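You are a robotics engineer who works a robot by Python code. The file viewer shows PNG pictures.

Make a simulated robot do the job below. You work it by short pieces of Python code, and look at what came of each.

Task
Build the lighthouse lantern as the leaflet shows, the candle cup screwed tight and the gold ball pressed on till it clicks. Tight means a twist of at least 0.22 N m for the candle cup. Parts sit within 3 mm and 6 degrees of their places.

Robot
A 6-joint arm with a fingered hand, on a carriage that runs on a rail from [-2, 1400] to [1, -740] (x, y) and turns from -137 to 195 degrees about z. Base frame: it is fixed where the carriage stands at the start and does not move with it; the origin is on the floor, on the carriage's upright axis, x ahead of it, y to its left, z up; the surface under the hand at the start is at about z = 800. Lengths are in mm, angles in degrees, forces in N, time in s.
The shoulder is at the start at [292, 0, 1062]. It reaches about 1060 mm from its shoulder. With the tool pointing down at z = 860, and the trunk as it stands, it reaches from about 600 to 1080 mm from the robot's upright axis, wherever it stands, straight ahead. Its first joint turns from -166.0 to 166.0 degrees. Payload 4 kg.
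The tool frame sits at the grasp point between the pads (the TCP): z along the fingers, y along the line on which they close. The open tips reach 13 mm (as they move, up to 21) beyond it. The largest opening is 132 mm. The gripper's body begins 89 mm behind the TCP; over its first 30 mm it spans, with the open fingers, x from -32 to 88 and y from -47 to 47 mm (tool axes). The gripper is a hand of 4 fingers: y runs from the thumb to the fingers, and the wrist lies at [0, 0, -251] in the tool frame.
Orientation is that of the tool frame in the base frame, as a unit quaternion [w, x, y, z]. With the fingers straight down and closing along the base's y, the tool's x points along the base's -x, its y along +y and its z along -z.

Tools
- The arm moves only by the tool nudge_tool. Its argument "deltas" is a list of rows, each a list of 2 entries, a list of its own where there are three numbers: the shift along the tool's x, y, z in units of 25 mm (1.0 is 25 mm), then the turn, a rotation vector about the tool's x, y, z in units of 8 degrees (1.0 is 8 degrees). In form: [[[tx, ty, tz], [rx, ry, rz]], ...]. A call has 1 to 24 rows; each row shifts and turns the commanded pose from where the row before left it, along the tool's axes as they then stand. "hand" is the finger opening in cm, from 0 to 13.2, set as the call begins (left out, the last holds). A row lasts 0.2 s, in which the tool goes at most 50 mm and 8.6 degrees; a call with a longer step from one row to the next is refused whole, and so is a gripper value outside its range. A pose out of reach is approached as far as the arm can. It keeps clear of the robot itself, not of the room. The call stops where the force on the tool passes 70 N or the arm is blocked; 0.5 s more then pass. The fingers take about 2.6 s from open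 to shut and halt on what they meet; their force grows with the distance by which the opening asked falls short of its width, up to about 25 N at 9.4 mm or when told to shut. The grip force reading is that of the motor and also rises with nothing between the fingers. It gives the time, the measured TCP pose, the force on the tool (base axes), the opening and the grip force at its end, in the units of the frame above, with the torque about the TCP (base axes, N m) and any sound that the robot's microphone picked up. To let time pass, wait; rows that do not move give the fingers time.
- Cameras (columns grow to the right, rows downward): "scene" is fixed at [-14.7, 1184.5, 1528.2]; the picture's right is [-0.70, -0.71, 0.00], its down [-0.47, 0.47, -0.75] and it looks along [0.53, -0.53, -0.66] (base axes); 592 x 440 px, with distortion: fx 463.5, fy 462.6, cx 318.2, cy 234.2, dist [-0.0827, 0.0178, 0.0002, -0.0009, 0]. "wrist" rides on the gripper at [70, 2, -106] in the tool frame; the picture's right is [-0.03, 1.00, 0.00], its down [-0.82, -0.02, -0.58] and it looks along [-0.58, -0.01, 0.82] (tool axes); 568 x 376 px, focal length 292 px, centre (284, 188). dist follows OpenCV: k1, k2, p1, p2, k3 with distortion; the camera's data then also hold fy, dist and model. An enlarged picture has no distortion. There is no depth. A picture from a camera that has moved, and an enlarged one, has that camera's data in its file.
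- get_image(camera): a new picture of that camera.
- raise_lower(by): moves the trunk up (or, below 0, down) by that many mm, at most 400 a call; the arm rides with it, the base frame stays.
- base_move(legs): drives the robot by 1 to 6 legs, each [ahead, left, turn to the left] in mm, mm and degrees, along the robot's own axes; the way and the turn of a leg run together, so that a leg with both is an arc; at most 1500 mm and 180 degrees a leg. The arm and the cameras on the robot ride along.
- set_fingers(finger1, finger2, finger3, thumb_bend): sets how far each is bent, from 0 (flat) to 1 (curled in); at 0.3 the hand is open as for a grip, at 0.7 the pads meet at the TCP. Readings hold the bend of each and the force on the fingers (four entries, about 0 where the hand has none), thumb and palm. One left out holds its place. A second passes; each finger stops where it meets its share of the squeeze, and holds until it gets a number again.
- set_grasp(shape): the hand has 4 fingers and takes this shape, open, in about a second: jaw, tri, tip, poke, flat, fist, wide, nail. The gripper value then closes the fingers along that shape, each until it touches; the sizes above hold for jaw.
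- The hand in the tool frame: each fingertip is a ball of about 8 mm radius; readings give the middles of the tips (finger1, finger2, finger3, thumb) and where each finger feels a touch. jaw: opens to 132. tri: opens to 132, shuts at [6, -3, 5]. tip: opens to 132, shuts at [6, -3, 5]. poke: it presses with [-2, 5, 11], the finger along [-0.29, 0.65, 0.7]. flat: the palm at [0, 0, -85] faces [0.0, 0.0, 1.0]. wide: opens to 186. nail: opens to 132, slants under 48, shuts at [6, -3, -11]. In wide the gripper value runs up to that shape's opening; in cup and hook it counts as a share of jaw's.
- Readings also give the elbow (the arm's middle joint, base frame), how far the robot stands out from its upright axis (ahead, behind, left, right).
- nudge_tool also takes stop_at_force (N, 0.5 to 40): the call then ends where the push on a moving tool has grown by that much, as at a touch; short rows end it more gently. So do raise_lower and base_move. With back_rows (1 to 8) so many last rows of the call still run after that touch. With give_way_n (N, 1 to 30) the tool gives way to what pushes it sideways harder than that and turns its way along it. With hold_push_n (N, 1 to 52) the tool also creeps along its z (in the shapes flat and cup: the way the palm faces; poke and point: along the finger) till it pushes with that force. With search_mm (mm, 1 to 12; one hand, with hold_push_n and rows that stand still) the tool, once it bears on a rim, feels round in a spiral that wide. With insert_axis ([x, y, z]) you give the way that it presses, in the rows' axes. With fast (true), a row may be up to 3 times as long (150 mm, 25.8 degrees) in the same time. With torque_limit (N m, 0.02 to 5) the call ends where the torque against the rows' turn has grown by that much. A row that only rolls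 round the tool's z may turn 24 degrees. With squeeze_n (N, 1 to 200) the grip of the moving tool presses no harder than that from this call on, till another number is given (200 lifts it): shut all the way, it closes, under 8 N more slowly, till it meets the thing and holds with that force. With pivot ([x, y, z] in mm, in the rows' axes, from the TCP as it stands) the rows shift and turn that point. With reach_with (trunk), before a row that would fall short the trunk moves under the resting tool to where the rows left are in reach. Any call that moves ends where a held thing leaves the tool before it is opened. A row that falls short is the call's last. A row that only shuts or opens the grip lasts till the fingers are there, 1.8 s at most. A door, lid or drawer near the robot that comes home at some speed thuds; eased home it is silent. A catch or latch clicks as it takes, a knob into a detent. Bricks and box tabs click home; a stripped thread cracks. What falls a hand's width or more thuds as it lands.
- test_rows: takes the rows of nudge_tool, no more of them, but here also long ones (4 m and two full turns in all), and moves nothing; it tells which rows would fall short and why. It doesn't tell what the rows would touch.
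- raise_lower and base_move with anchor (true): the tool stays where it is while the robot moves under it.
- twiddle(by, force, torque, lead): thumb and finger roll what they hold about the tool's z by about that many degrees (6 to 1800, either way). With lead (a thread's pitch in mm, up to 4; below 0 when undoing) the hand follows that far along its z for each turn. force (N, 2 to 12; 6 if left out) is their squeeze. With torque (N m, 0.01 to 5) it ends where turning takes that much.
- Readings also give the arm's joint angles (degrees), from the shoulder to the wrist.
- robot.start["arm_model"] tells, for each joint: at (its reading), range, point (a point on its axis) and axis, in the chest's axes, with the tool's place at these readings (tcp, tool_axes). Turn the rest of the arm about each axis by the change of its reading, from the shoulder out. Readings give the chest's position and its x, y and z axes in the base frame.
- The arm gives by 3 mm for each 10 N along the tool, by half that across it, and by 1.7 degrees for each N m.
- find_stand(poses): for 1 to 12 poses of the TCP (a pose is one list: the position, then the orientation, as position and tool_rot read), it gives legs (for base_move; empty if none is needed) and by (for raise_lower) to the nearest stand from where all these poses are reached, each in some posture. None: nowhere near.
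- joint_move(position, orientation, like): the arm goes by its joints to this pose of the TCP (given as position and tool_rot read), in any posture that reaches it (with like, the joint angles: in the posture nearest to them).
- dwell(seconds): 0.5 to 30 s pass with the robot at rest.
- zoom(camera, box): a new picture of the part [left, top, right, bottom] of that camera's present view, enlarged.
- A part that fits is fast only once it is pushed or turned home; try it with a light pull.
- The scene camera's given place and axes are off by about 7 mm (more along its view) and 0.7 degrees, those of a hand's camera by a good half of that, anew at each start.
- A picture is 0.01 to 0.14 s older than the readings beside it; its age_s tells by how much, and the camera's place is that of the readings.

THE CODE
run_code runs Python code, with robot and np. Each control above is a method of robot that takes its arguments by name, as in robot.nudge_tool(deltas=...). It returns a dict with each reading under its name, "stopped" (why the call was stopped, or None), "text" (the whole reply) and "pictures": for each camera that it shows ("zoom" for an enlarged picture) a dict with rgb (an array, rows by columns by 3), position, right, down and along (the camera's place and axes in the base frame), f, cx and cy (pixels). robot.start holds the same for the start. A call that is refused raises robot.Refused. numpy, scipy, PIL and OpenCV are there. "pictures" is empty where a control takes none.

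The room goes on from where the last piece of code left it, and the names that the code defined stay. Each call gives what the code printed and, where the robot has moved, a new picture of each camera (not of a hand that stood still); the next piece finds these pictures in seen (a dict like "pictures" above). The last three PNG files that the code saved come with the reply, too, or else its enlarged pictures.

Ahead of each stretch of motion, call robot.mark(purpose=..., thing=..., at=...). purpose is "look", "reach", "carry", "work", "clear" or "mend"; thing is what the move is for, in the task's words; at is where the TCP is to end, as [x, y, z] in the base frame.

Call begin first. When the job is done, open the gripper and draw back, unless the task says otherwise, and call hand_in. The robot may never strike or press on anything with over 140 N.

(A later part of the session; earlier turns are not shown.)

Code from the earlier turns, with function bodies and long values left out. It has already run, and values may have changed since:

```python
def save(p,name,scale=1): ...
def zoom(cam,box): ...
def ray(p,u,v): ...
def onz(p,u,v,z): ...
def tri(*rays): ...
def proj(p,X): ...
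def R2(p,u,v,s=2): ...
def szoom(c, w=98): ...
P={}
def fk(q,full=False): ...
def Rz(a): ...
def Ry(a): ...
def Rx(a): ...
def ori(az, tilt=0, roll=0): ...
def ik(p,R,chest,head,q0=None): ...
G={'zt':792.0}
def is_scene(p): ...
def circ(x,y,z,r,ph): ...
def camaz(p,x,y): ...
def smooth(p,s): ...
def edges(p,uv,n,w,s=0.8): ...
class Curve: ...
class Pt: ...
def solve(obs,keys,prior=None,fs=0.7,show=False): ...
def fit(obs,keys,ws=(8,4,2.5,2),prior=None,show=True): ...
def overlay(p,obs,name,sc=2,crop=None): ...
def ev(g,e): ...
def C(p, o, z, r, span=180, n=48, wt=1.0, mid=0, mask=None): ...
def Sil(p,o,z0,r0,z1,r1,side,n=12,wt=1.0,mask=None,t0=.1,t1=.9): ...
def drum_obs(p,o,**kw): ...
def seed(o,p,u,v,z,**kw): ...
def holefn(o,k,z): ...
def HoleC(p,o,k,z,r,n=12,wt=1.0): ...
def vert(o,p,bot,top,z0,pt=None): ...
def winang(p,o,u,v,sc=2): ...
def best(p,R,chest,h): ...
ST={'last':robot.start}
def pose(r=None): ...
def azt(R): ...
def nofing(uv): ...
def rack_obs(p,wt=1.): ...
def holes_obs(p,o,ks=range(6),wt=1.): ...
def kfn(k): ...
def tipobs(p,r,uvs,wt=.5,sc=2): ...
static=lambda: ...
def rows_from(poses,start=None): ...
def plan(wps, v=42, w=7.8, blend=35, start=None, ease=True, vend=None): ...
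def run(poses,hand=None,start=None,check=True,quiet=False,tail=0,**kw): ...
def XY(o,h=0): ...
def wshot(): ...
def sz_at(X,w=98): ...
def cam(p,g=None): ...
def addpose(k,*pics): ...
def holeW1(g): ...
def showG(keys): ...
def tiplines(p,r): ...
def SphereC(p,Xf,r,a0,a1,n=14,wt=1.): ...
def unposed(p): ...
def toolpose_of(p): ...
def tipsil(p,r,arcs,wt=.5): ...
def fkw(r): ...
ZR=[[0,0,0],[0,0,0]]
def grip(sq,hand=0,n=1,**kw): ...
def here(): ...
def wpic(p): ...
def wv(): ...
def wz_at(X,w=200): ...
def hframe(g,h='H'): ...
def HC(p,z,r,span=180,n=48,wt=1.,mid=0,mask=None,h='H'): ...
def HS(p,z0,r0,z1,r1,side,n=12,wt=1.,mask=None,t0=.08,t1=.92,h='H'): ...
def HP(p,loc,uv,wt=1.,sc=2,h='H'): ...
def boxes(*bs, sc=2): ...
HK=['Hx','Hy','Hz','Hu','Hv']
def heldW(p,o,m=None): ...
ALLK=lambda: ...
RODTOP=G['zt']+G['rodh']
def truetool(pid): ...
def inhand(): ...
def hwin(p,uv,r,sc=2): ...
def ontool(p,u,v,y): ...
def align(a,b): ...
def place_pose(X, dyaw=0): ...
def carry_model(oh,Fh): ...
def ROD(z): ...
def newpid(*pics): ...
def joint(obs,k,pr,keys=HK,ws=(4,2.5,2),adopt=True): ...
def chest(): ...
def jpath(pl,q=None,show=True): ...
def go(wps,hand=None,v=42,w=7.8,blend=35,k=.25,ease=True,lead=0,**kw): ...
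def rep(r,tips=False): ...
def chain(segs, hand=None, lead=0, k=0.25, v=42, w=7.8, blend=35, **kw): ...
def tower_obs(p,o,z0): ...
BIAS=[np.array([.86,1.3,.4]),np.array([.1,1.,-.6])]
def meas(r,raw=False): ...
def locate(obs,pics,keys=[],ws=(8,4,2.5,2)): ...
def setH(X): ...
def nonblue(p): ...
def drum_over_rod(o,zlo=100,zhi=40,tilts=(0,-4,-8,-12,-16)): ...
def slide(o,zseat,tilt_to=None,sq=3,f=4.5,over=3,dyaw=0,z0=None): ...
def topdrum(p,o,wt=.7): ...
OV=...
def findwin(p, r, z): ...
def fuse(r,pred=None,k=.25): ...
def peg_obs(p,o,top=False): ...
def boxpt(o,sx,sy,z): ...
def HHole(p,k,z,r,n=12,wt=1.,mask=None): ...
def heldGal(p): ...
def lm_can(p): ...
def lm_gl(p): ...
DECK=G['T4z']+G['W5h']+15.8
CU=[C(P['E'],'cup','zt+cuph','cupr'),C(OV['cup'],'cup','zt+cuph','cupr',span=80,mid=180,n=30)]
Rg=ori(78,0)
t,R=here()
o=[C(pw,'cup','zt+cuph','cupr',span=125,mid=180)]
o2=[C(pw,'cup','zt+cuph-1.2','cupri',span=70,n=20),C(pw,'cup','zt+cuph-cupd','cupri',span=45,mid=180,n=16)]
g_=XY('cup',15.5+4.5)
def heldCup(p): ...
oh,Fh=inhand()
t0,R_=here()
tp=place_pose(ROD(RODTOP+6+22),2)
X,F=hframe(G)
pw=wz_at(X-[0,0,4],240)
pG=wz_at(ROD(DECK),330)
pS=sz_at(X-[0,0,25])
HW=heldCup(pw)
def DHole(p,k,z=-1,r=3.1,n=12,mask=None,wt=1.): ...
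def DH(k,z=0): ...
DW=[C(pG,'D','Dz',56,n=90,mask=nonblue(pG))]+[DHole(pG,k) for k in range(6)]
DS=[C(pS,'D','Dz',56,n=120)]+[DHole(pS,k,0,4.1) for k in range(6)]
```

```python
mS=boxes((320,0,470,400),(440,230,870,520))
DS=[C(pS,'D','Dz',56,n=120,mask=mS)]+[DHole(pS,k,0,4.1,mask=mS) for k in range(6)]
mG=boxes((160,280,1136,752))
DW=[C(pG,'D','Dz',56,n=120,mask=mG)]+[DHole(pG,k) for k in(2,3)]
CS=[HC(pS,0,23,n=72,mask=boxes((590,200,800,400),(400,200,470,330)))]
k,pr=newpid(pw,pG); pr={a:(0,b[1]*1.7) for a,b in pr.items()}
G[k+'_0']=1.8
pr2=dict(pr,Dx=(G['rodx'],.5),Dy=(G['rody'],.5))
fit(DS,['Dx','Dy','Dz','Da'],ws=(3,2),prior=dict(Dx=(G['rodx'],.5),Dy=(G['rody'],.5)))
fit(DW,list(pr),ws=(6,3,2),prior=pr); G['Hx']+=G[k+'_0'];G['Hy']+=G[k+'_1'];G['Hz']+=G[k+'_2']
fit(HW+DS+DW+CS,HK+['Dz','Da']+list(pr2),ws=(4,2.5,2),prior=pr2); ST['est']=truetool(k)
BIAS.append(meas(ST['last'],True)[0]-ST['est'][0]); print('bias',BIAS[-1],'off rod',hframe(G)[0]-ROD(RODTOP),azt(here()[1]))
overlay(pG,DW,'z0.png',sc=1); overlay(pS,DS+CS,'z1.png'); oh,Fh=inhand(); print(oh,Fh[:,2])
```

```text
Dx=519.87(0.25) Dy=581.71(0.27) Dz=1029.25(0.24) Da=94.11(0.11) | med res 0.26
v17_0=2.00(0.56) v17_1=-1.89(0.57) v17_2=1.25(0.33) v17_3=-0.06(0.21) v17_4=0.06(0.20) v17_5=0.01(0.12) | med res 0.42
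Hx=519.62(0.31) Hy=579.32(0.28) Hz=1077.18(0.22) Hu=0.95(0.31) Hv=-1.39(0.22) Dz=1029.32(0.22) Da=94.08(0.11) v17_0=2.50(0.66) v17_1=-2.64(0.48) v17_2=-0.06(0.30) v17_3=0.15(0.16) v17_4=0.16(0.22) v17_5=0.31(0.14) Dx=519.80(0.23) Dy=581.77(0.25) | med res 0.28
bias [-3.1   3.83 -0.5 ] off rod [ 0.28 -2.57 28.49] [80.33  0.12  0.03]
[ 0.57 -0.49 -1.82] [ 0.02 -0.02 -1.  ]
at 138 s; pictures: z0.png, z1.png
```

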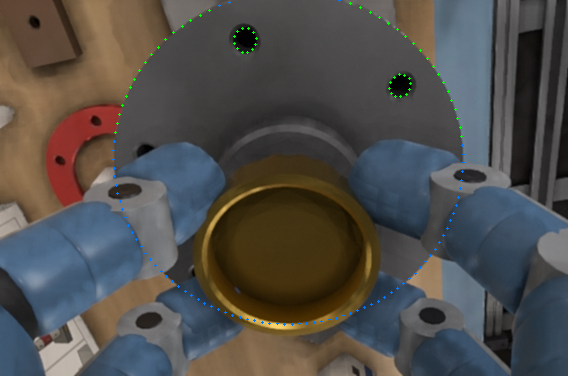

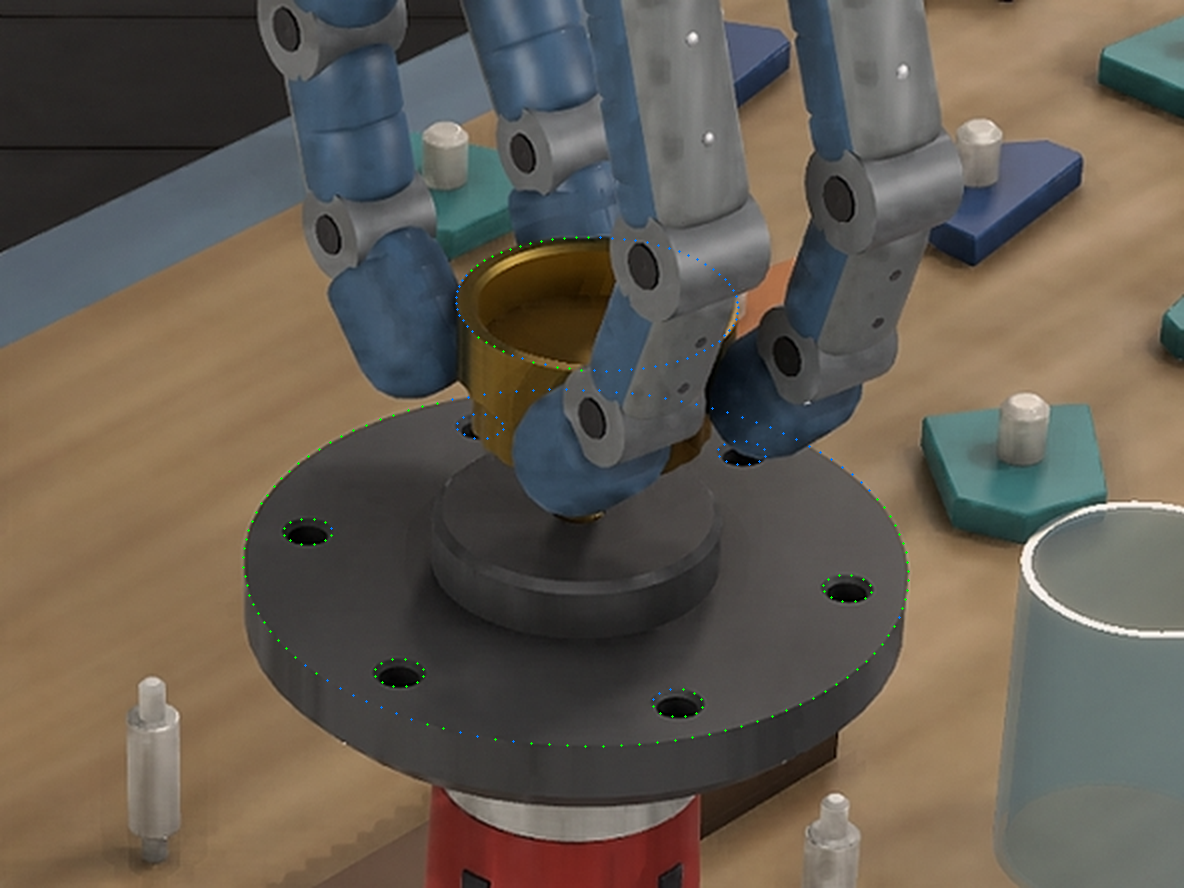

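```python
RX=np.array([519.5,581.85]); Rv=ori(81,0)
robot.mark(purpose='carry',thing='candle cup',at=[*RX,RODTOP+19])
r=go([(np.r_[RX,RODTOP+23],Rv),(np.r_[RX,RODTOP+14],Rv)],v=3,blend=.5,ease=False,stop_at_force=2.5,k=0)
def cupz(show='z0.png',mask=None):
    # height of the cup's rim from the hand camera, against the deck
    pw=wz_at(ROD(DECK+25),240); pG=wz_at(ROD(DECK),380); t,R=here(); setH(t+[0,0,1.9])
    HW=heldCup(pw); fit(HW,HK,ws=(8,5,3,2),show=False)
    DW=[C(pG,'D','Dz',56,n=90,span=65,mask=nonblue(pG))]+[DHole(pG,k,mask=nonblue(pG)) for k in range(6) if abs((G['Da']+60*k-camaz(pG,*RX)+180)%360-180)<62]
    k,pr=newpid(pw,pG); pr={a:(0,b[1]*1.5) for a,b in pr.items()}
    fit(DW,list(pr)+['Da'],ws=(8,5,3,2),prior=pr,show=False); G['Hx']+=G[k+'_0'];G['Hy']+=G[k+'_1'];G['Hz']+=G[k+'_2']
    fit(HW,HK,ws=(3,2),show=False); tt=truetool(k)
    print('rim %.2f above deck, xy'%(G['Hz']-G['Dz']),np.array([G['Hx'],G['Hy']])-RX,'tilt %.1f %.1f'%(G['Hu'],G['Hv']),'Da %.1f'%G['Da'],'tool',tt[0]-np.r_[RX,0],azt(tt[1]))
    overlay(pG,DW,show,sc=1); return tt
tt=cupz()
```

```text
t 139.8 p [ 518.5  586.  1064.9] ori [80.92 -0.06 -0.25] F [-0.3, -0.6, -1.7] T [0.01, 0.01, 0.02] w 29.8 ff [9.9, 5.7, 8.2, 0.1, 9.4, 0.0] q [  75.5    5.4   90.    -0.1   84.4 -167. ] ["stopped in row 5: the force on the tool changed by as much as was asked; the commanded pose now lies on the row's line, as far along as the tool got"]
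  est [ 518.86  584.49 1065.57] wanted [ 519.5   581.85 1062.69]
rim 38.22 above deck, xy [ 0.46 -0.11] tilt 0.2 -0.1 Da 94.1 tool [   0.24    0.7  1065.83] [80.82 -0.07 -0.34]
at 140 s; pictures: scene, wrist, z0.png
```

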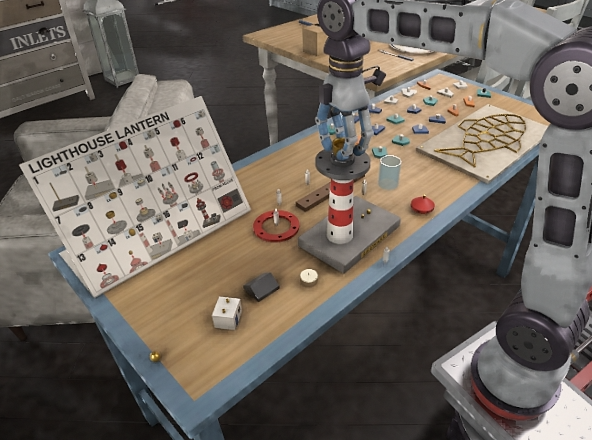

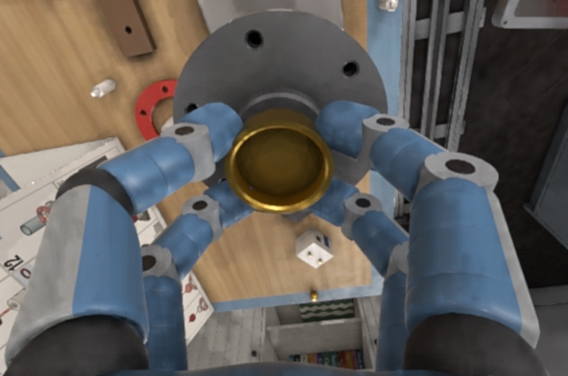

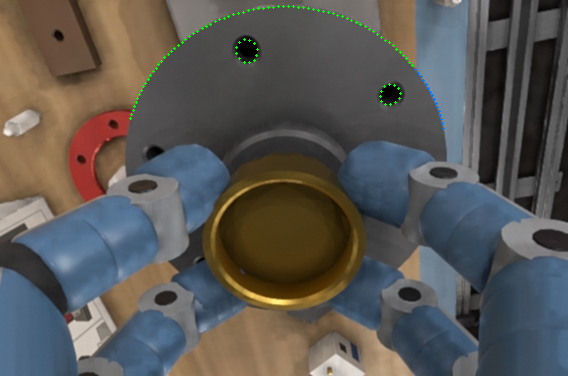

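```python
robot.mark(purpose='work',thing='candle cup',at=[*RX,G['Dz']+30])
R=tt[1]; d=R.T@np.array([-.2,-.6,0])
rows=[[(d/25).tolist(),[0,0,1.0]]]+[[[0,0,0],[0,0,23.4/8]]]*13+[[[0,0,0],[0,0,1.9]]]
print(robot.test_rows(deltas=rows)['text'])
r=rep(robot.nudge_tool(deltas=rows,hold_push_n=3,torque_limit=0.15,squeeze_n=6)); fuse(r); print(r['text'][-400:])
tt=cupz()
```

```text
every row is in reach
fingertips at the last pose, as now bent (base frame): [[504.0, 560.0, 1060.0], [493.0, 595.0, 1061.0], [528.0, 610.0, 1060.0], [546.0, 577.0, 1061.0]]
t 144.1 p [ 516.8  585.6 1062.9] ori [113.    -0.32   0.06] F [2.1, -3.5, 1.1] T [0.0, 0.0, 0.08] w 28.5 ff [8.8, 5.6, 5.7, 0.0, 6.3, 0.0] q [ 75.5   5.4  90.5  -0.3  83.9 160.7] []
]]
joint angles: [75.5, 5.4, 0.0, 90.5, -0.3, 83.9, 160.7]
elbow: [138.5, 562.6, 1311.0]
joints allow a turn about the tool's z of: [10.0, -330.0]
trunk travel left (down, up): [-208.0, 420.0]
robot x, y, heading: [-1.0, 239.5, 78.9]
stands out: [1388.0, 1215.0, 390.0, 512.0]
chest position: [59.3, 555.2, 893.8]
chest axes: [[0.1867, 0.9824, 0.0001], [-0.9824, 0.1867, 0.0001], [0.0, -0.0001, 1.0]]
rim 26.65 above deck, xy [-2.8   0.05] tilt -0.0 -0.1 Da 91.6 tool [  -2.25    0.02 1053.82] [113.02  -0.32   0.03]
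at 144 s; pictures: scene, wrist, z0.png
```

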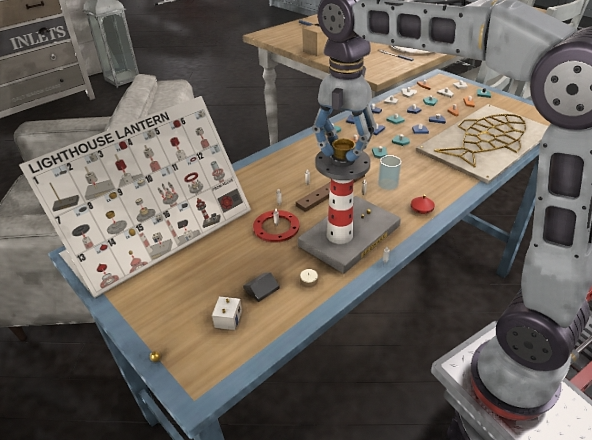

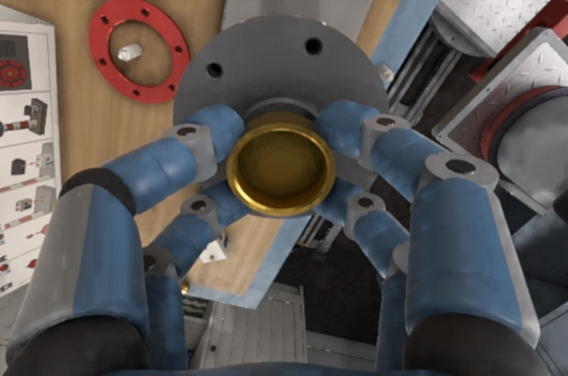

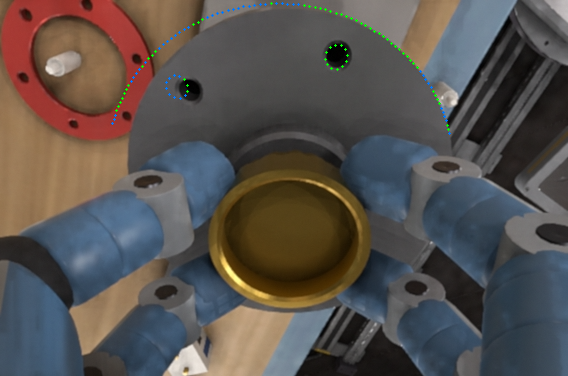

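```python
G['Da']=94.1
ST['est']=(np.r_[RX,1064.3],ori(113,0))
tt=cupz()
def cupS():
    pS=sz_at(ROD(DECK+20)); m=nonblue(pS); G.update(Kx=RX[0],Ky=RX[1],Kz=G['Hz'])
    o=[C(pS,'K','Kz',23,n=90,mask=m)]; d=[C(pS,'D','Dz',56,n=60,span=100,mask=m)]+[DHole(pS,k,0,4.1,mask=m) for k in(0,1,2,5)]
    overlay(pS,o+d,'z1.png'); return pS
pS=cupS()
```

```text
rim 36.30 above deck, xy [ 0.44 -0.7 ] tilt 0.1 -0.2 Da 94.0 tool [   0.97   -0.71 1063.43] [112.99  -0.1   -0.03]
at 144 s; pictures: z0.png, z1.png
```

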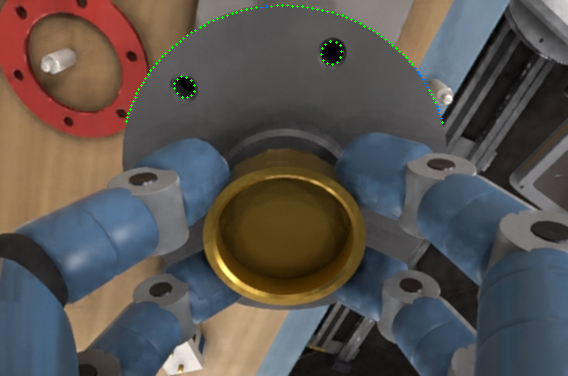

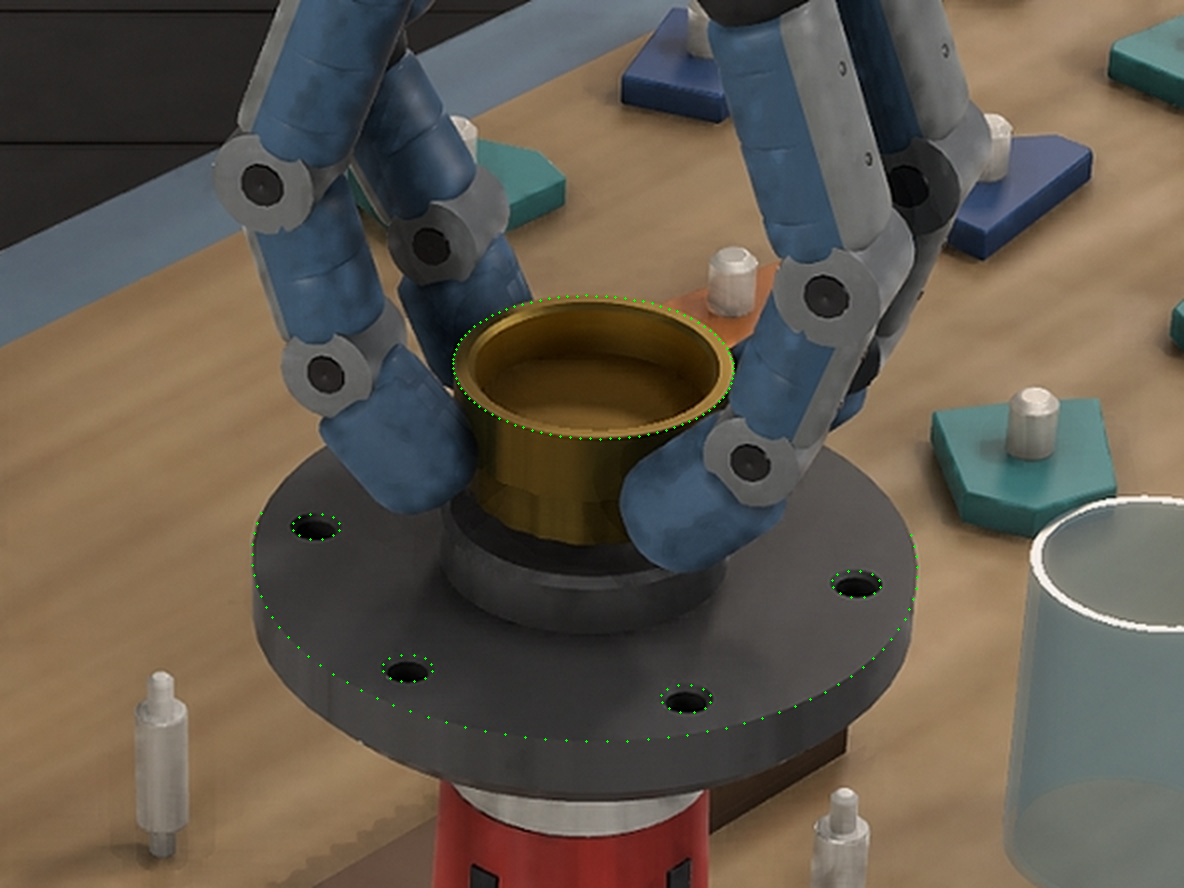

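```python
BACK=[ZR]*2+[[[0,0,0],[0,0,-1.9]]]+[[[0,0,0],[0,0,-23.4/8]]]*13+[[[0,0,0],[0,0,-1.0]]]
r=rep(robot.nudge_tool(deltas=BACK+[ZR]*2,hand=4.4))
ST['est']=(np.r_[RX,1063.4],ori(81,0)); tt=cupz()
```

```text
t 149.7 p [ 516.5  585.8 1061.3] ori [80.67  0.17 -0.15] F [0.3, -0.1, -0.7] T [0.02, -0.02, 0.0] w 44.7 ff [0.0, 0.1, 0.0, 0.0, 0.0, 0.1] q [  75.5    5.3   90.7    0.    83.8 -167. ] ['mean force: [0.48, -0.15, 0.2]']
rim 30.70 above deck, xy [0.1  2.36] tilt 2.1 -4.1 Da 94.4 tool [  -0.44    0.5  1062.41] [81.02  0.01 -0.08]
at 150 s; pictures: scene, wrist, z0.png
```

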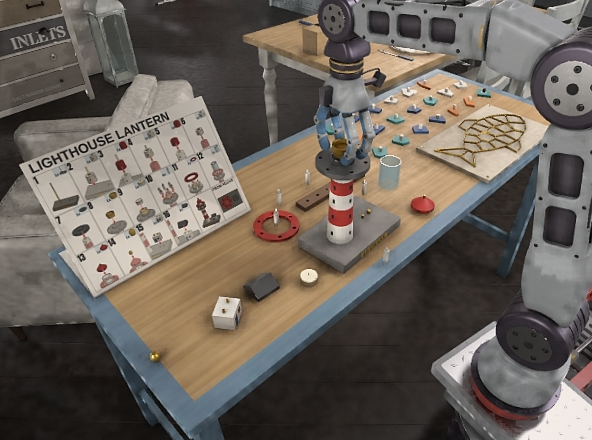

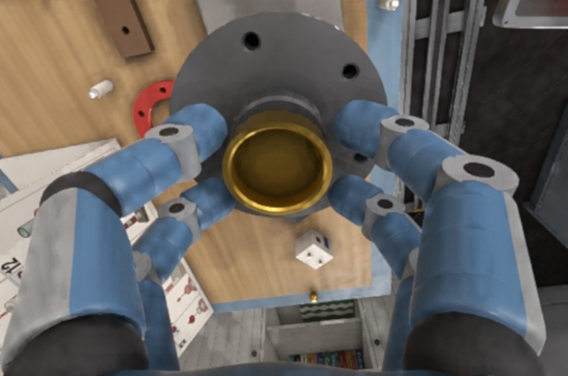

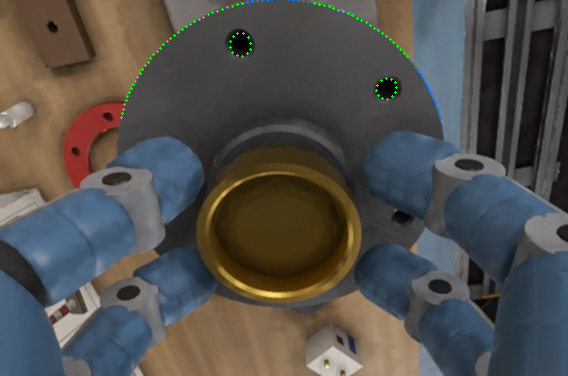

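```python
def cupz(hz,show='z0.png'):
    pw=wz_at(ROD(DECK+25),240); pG=wz_at(ROD(DECK),380)
    DW=[C(pG,'D','Dz',56,n=90,span=65,mask=nonblue(pG))]+[DHole(pG,k,mask=nonblue(pG)) for k in range(6) if abs((G['Da']+60*k-camaz(pG,*RX)+180)%360-180)<62]
    k,pr=newpid(pw,pG); pr={a:(0,b[1]*1.5) for a,b in pr.items()}
    fit(DW,list(pr)+['Da'],ws=(8,5,3,2),prior=pr,show=False); setH(np.r_[RX,G['Dz']+hz]); HW=heldCup(pw)
    fit(HW,HK[:3],ws=(5,3,2),show=False); fit(HW,HK,ws=(2,),show=False); tt=truetool(k)
    print('rim %.2f above deck, xy'%(G['Hz']-G['Dz']),np.array([G['Hx'],G['Hy']])-RX,'tilt %.1f %.1f'%(G['Hu'],G['Hv']),'Da %.1f'%G['Da'],'tool',tt[0]-np.r_[RX,0],azt(tt[1]))
    overlay(pw,HW,show,sc=1); return tt
tt=cupz(36.3)
```

```text
rim 36.40 above deck, xy [ 0.41 -0.74] tilt 0.1 0.2 Da 94.4 tool [  -0.44    0.5  1062.42] [81.02  0.01 -0.08]
at 150 s; pictures: z0.png
```

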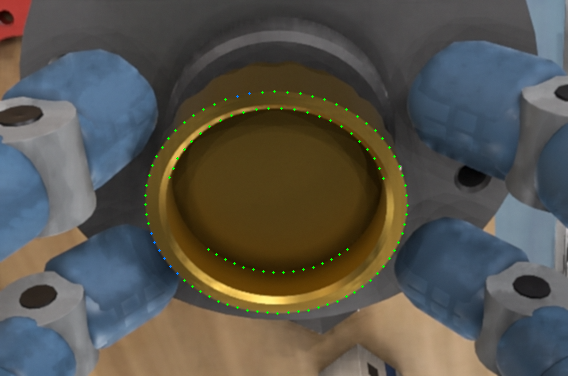

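```python
def regrip(tt,dz=0,sq=6):
    d=tt[1].T@np.r_[G['Hx']-tt[0][0],G['Hy']-tt[0][1],dz]
    return rep(robot.nudge_tool(deltas=[[(d/25).tolist(),[0,0,0]],ZR,ZR],hand=0,squeeze_n=sq))
FWD=[[[0,0,0],[0,0,1.0]]]+[[[0,0,0],[0,0,23.4/8]]]*13+[[[0,0,0],[0,0,1.9]]]
r=regrip(tt,1.0)
r=rep(robot.nudge_tool(deltas=FWD,hold_push_n=2,torque_limit=0.14))
p,R=pose(); ST['est']=(np.r_[RX+[.4,-.7],p[2]+1],ori(azt(R)[0],0)); tt=cupz(35)
```

```text
t 150.8 p [ 518.1  584.  1061.8] ori [80.67  0.17 -0.15] F [0.2, 0.0, 1.7] T [-0.06, -0.01, 0.0] w 30.0 ff [0.3, 0.6, 1.3, 0.0, 0.3, 0.0] q [  75.7    5.5   90.3    0.    84.  -167.2] ['mean force: [0.04, -0.14, 0.14]']
t 155.1 p [ 516.6  584.  1060. ] ori [113.41  -0.03  -0.16] F [-2.3, -0.8, 1.0] T [0.01, 0.03, 0.04] w 29.7 ff [7.2, 6.6, 5.7, 0.1, 6.0, 0.0] q [ 75.7   5.5  90.7   0.   83.8 160.1] []
rim 34.98 above deck, xy [ 0.36 -0.6 ] tilt -0.1 0.1 Da 94.0 tool [   0.79   -0.6  1060.92] [113.41  -0.05  -0.05]
at 155 s; pictures: scene, wrist, z0.png
```

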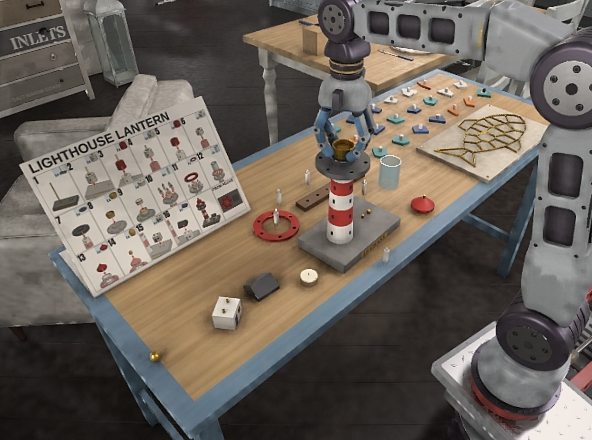

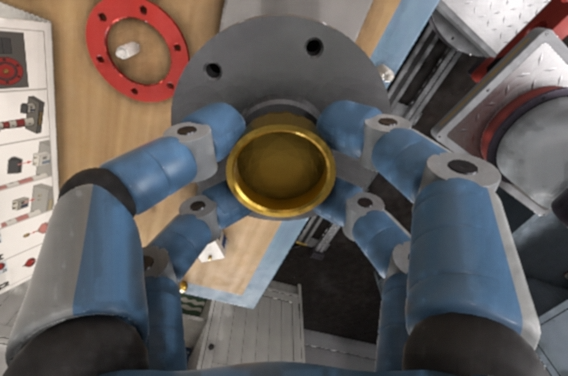

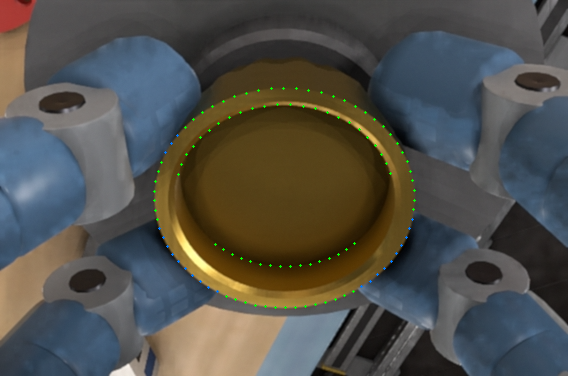

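```python
def rewind(hz):
    r=rep(robot.nudge_tool(deltas=BACK,hand=4.2)); p,R=pose()
    ST['est']=(np.r_[RX+[.4,-.7],p[2]+1],ori(azt(R)[0],0)); return cupz(hz)
def stroke(hz,lim=.14):
    r=rep(robot.nudge_tool(deltas=FWD,hold_push_n=2,torque_limit=lim)); p,R=pose()
    ST['est']=(np.r_[RX+[.4,-.7],p[2]+1],ori(azt(R)[0],0)); return r,cupz(hz)
tt=rewind(35)
r=regrip(tt,np.clip(G['Hz']-2-tt[0][2],0,2.5))
r,tt=stroke(33.7)
```

```text
t 159.8 p [ 516.7  585.9 1060. ] ori [80.92  0.01 -0.16] F [-0.2, 0.5, 0.2] T [0.01, -0.01, -0.03] w 43.2 ff [0.0, 0.1, 0.0, 0.0, 0.1, 0.0] q [  75.7    5.5   90.8    0.    83.6 -167.3] []
rim 35.33 above deck, xy [ 0.35 -0.74] tilt 0.0 0.2 Da 94.0 tool [   0.44   -0.68 1060.55] [80.92 -0.01 -0.1 ]
t 160.8 p [ 515.9  584.8 1061.6] ori [80.67  0.01 -0.16] F [-0.3, 0.3, 0.1] T [-0.01, 0.02, 0.02] w 31.9 ff [0.8, 1.4, 1.1, 0.0, 0.8, 0.0] q [  75.7    5.5   90.5    0.    83.9 -167.1] ['mean force: [0.16, 0.3, 0.13]']
t 165.1 p [ 516.2  584.  1059.5] ori [113.41  -0.1   -0.06] F [-1.1, 0.0, 1.4] T [0.01, 0.0, 0.04] w 29.7 ff [6.9, 5.3, 5.4, 0.0, 5.4, 0.1] q [ 75.7   5.5  90.7   0.   83.8 160.1] []
rim 33.91 above deck, xy [ 0.31 -0.57] tilt -0.1 0.0 Da 94.0 tool [   0.86   -0.59 1060.55] [113.4   -0.04  -0.03]
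at 165 s; pictures: scene, wrist, z0.png
```

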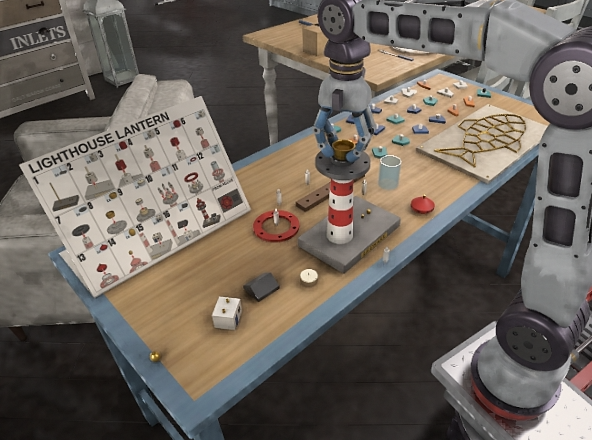

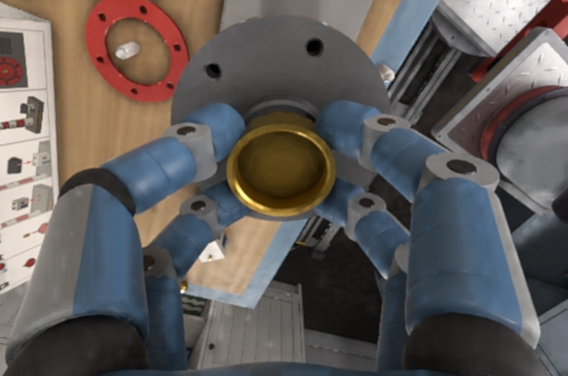

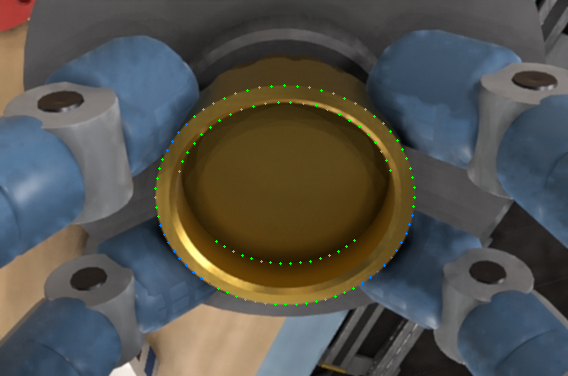

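```python
tt=rewind(34)
r=regrip(tt,np.clip(G['Hz']-2-tt[0][2],0,2.5))
r,tt=stroke(32.8)
```

```text
t 169.9 p [ 518.1  584.1 1058.2] ori [80.76 -0.12 -0.5 ] F [-0.1, -0.3, 0.8] T [-0.02, -0.05, 0.0] w 42.9 ff [0.1, 0.0, 0.0, 0.1, 0.0, 0.1] q [  75.6    5.4   91.    -0.2   83.2 -167.1] []
rim 34.01 above deck, xy [ 0.48 -0.8 ] tilt 0.2 0.1 Da 94.0 tool [   0.94   -0.91 1059.84] [80.75 -0.01 -0.25]
t 171.0 p [ 516.8  583.9 1059.9] ori [80.76  0.01 -0.16] F [0.3, 0.2, -0.2] T [-0.02, 0.0, -0.03] w 30.0 ff [3.7, 2.9, 4.1, 0.0, 3.1, 0.1] q [  75.6    5.5   90.7   -0.1   83.6 -167. ] ['mean force: [0.44, 0.13, 0.2]']
t 175.3 p [ 517.4  583.9 1058. ] ori [113.26   0.03   0.16] F [-1.0, 0.8, 0.7] T [0.0, 0.03, 0.03] w 28.2 ff [6.3, 5.8, 7.2, 0.0, 6.0, 0.0] q [ 75.7   5.5  90.9   0.   83.6 160.4] []
rim 32.57 above deck, xy [ 0.33 -0.65] tilt -0.2 0.1 Da 93.9 tool [   0.8    -0.4  1058.79] [113.25  -0.03  -0.03]
at 175 s; pictures: scene, wrist, z0.png
```

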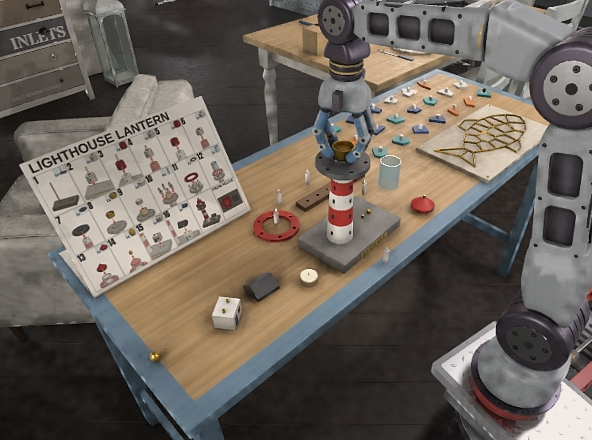

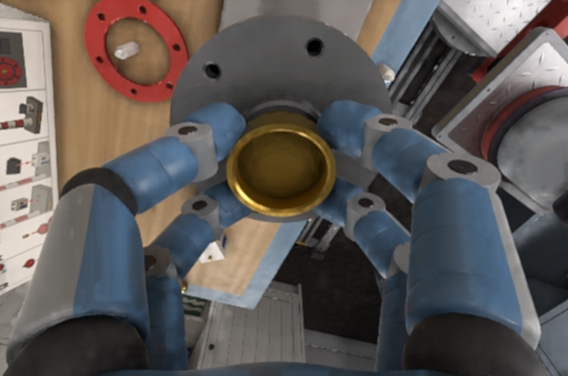

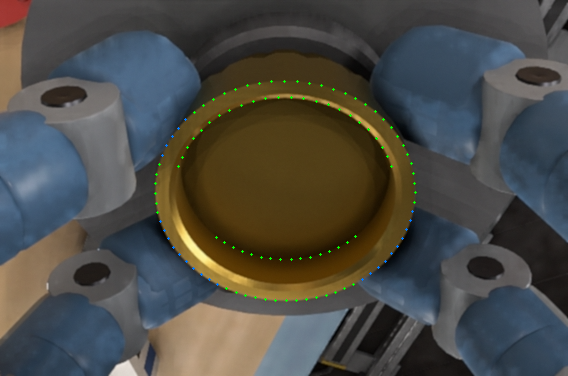

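```python
tt=rewind(32.7)
r=regrip(tt,np.clip(G['Hz']-2-tt[0][2],0,2.5),sq=8)
r=rep(robot.nudge_tool(deltas=[[[0,0,0],[0,0,.8]]]+[[[0,0,0],[0,0,1.5]]]*23,hold_push_n=2,torque_limit=0.14)); print(r['stopped'])
p,R=pose(); ST['est']=(np.r_[RX+[.4,-.7],p[2]+1],ori(azt(R)[0],0)); tt=cupz(32.1)
```

```text
t 180.0 p [ 517.9  584.  1057.5] ori [80.92  0.01 -0.16] F [0.2, -0.2, -0.7] T [-0.01, 0.01, -0.01] w 42.0 ff [0.0, 0.0, 0.0, 0.0, 0.0, 0.1] q [  75.6    5.5   91.    -0.1   83.4 -167.4] []
rim 32.92 above deck, xy [ 0.34 -0.8 ] tilt -0.0 0.2 Da 93.9 tool [   0.55   -0.52 1058.42] [80.92  0.01 -0.13]
t 181.1 p [ 517.1  583.9 1059.2] ori [80.92 -0.16 -0.01] F [1.2, -0.9, -0.3] T [-0.05, 0.02, 0.0] w 29.2 ff [4.4, 3.6, 4.6, 0.0, 4.5, 0.1] q [  75.7    5.4   91.    -0.1   83.5 -167.3] ['mean force: [0.36, -0.08, -0.03]']
t 185.7 p [ 517.   583.3 1056. ] ori [-140.38   -0.03    0.25] F [0.3, -1.0, -0.3] T [-0.02, -0.01, -0.16] w 28.1 ff [9.3, 10.1, 9.3, 0.0, 8.9, 0.0] q [75.7  5.3 91.4 -0.3 83.  54. ] ['stopped in row 20: the torque grew by the amount asked; the commanded pose is now the measured one']
stopped in row 20: the torque grew by the amount asked; the commanded pose is now the measured one
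rim 32.57 above deck, xy [ 0.62 -0.65] tilt -0.1 -0.1 Da 92.0 tool [   1.16    0.44 1058.11] [-140.39   -0.11    0.17]
at 186 s; pictures: scene, wrist, z0.png
```

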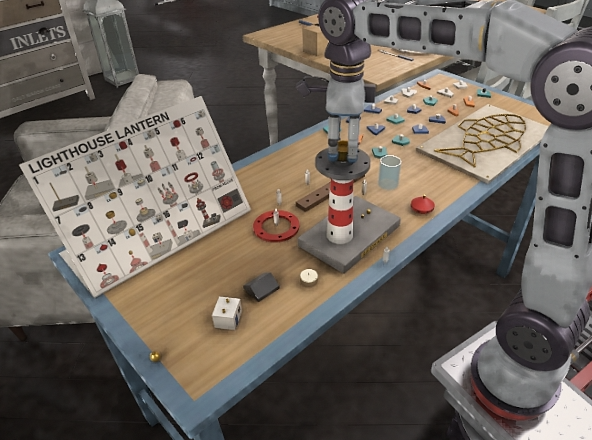

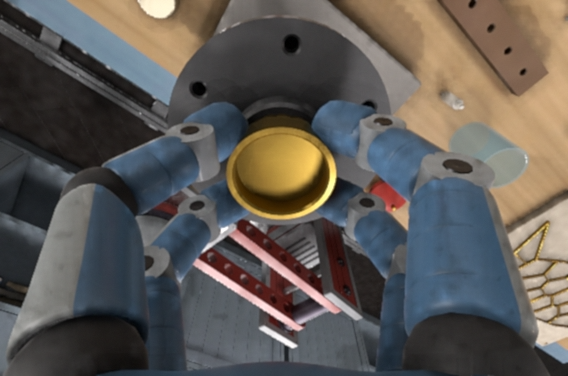

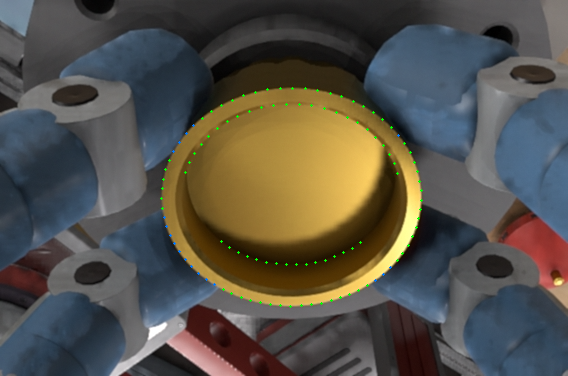

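```python
pb=szoom((345,215)); pi_=szoom((365,250))
def blend(a,b): return np.dstack([a['rgb'].mean(-1),b['rgb'].mean(-1),b['rgb'].mean(-1)]).clip(0,255).astype(np.uint8)
save(blend(P['I'],pi_),'z0.png',2)
G['Dz']; pS=cupS()
print(robot.get_image(camera='scene')['text'])
```

```text
taken
at 186 s; pictures: z0.png, z1.png
```

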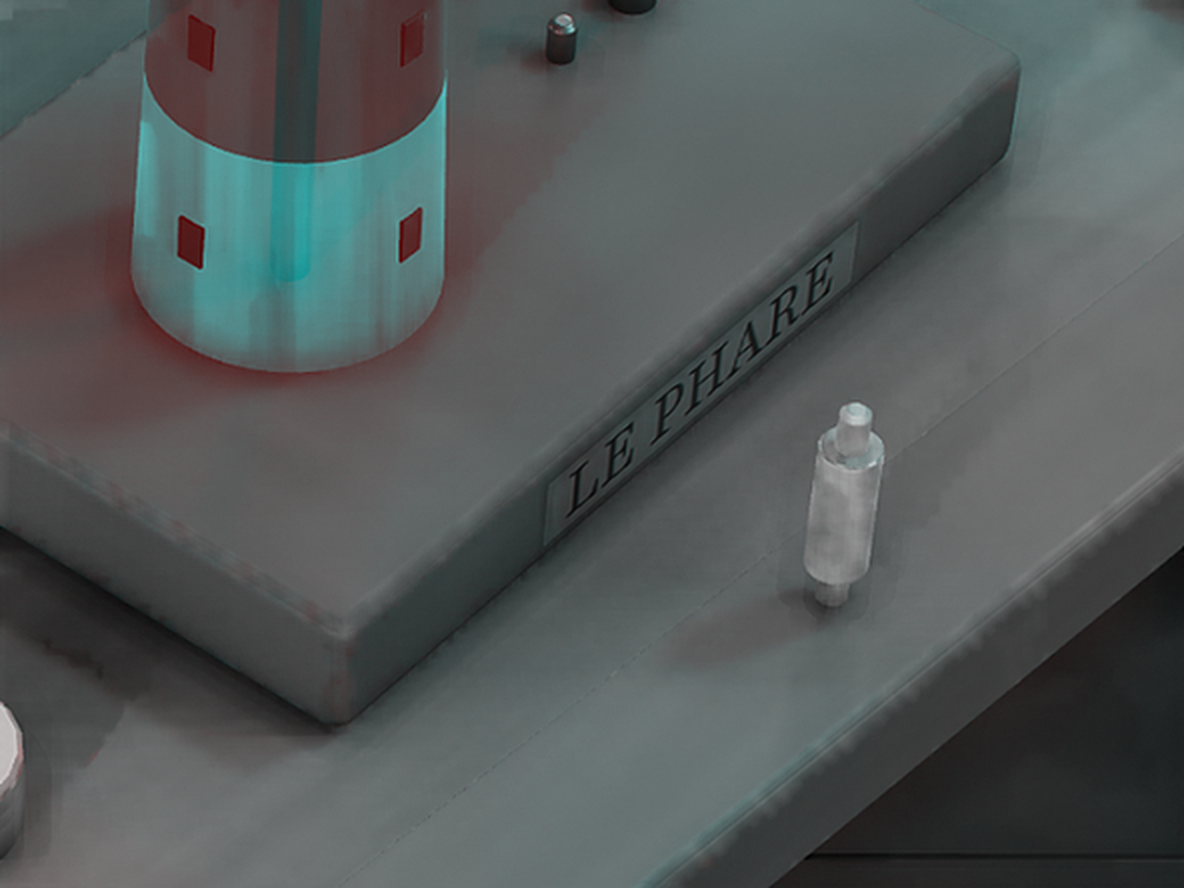

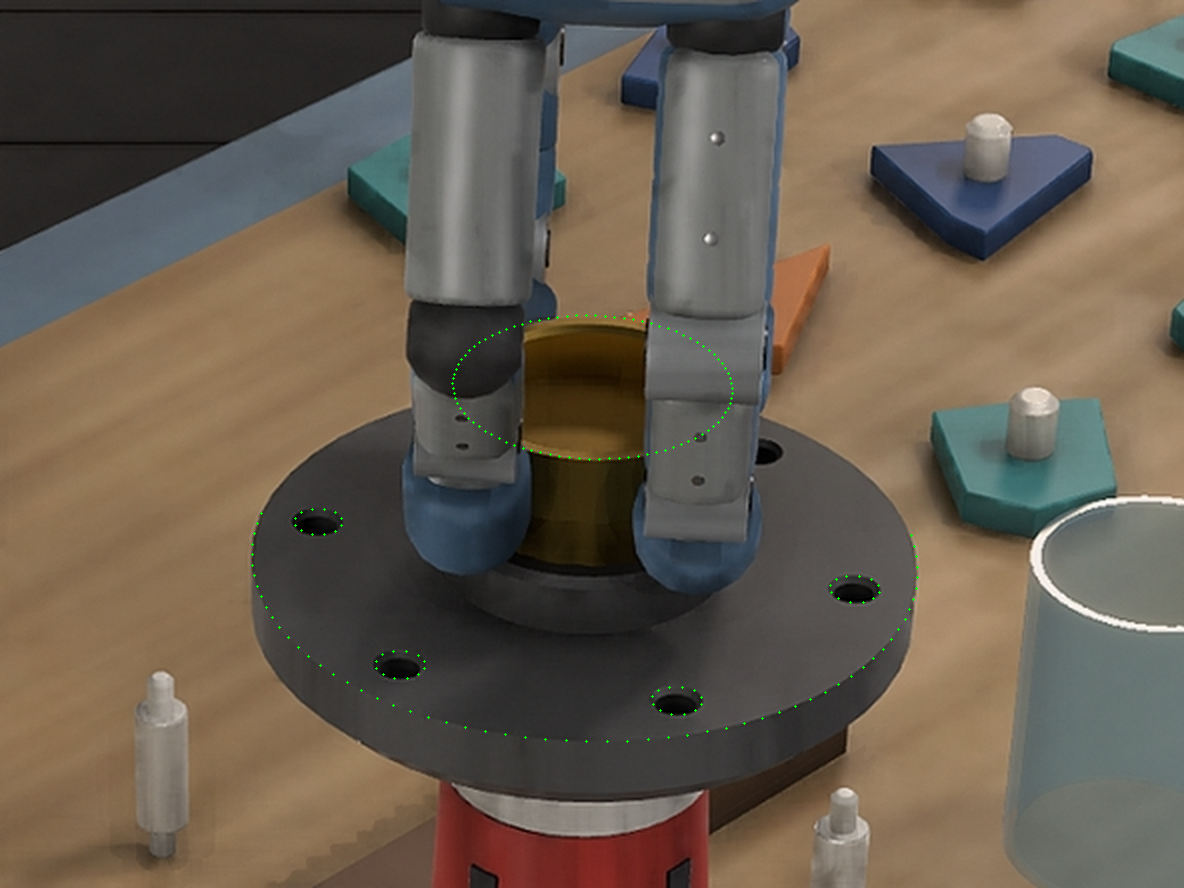

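```python
r=rep(robot.nudge_tool(deltas=[[[0,0,0],[0,0,1/8]]]*24,squeeze_n=14,torque_limit=0.42)); print(r['stopped'])
p,R=pose(); ST['est']=(np.r_[RX+[.4,-.7],p[2]+2],ori(azt(R)[0],0)); tt=cupz(32.3)
```

```text
t 191.8 p [ 517.   583.2 1055.6] ori [-163.79   -0.44    0.18] F [-0.8, 0.1, 0.8] T [-0.06, 0.03, 0.39] w 28.2 ff [19.9, 13.9, 20.6, 0.0, 12.8, 0.0] q [75.9  5.1 91.6  0.  82.7 77.3] []
None
rim 32.54 above deck, xy [ 0.59 -0.59] tilt 0.5 -0.0 Da 90.7 tool [   1.65   -0.02 1058.1 ] [-163.8    -0.06    0.02]
at 192 s; pictures: scene, wrist, z0.png
```

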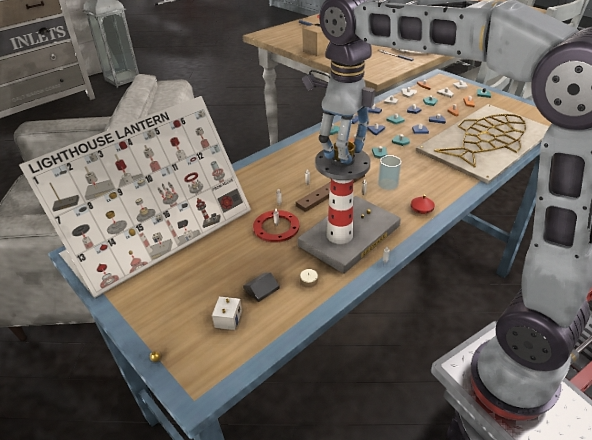

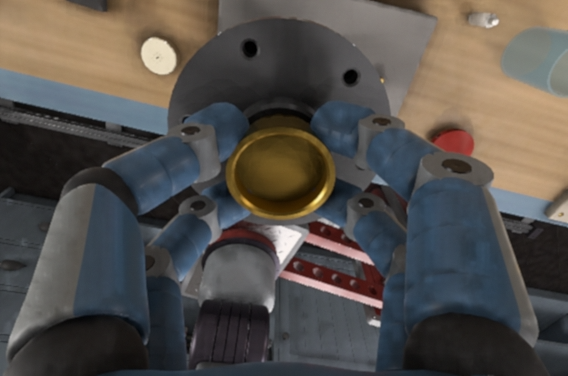

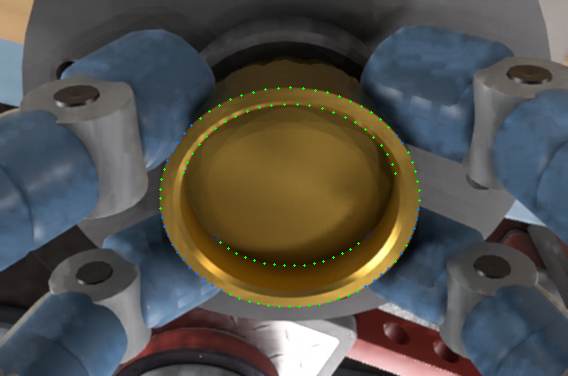

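```python
ST['est']=(tt[0].copy(),ori(azt(pose()[1])[0]-.6,0))
t,R=here(); Rg=ori(-90,0); g_=XY('can',14.5+4.3)
r=chain([(dict(purpose='clear',thing='candle cup'),[(t+[0,0,42],R)]),(dict(purpose='reach',thing='candle',at=g_),[(np.array([492,705,1098.]),ori(-115,0)),(g_+[-2,6,150],Rg),(g_+[0,0,36],Rg)])],hand=46,lead=4,k=0.9)
pw=wz_at(XY('can',12),200); o=[C(pw,'can','zt+canh-.5','canr',span=100,mid=180,n=36),C(pw,'can','zt','canr',span=55,n=16)]; overlay(pw,o,'z0.png')
pi_=szoom((365,250)); save(blend(P['I'],pi_),'z1.png',1)
```

```text
t 194.5 p [ 513.9  593.2 1099.7] ori [-160.42   -0.41    0.3 ] F [0.5, 0.0, 0.6] T [-0.02, 0.0, 0.02] w 46.0 ff [0.0, 0.1, 0.0, 0.0, 0.0, 0.0] q [74.5  5.1 85.2 -0.2 89.2 75.2] []
t 197.6 p [481.9 714.2 850.8] ori [-89.84   0.32   0.49] F [-0.3, 0.5, -0.2] T [-0.01, -0.02, 0.02] w 46.2 ff [0.1, 0.0, 0.1, 0.1, 0.0, 0.1] q [ 58.7  12.1 115.5  -0.5  52.1  20.7] []
  est [483.85 711.27 851.45] dev [-2.65 -2.02 -2.42] [-0.32 -0.49  0.19]
at 198 s; pictures: scene, wrist, z0.png, z1.png
```

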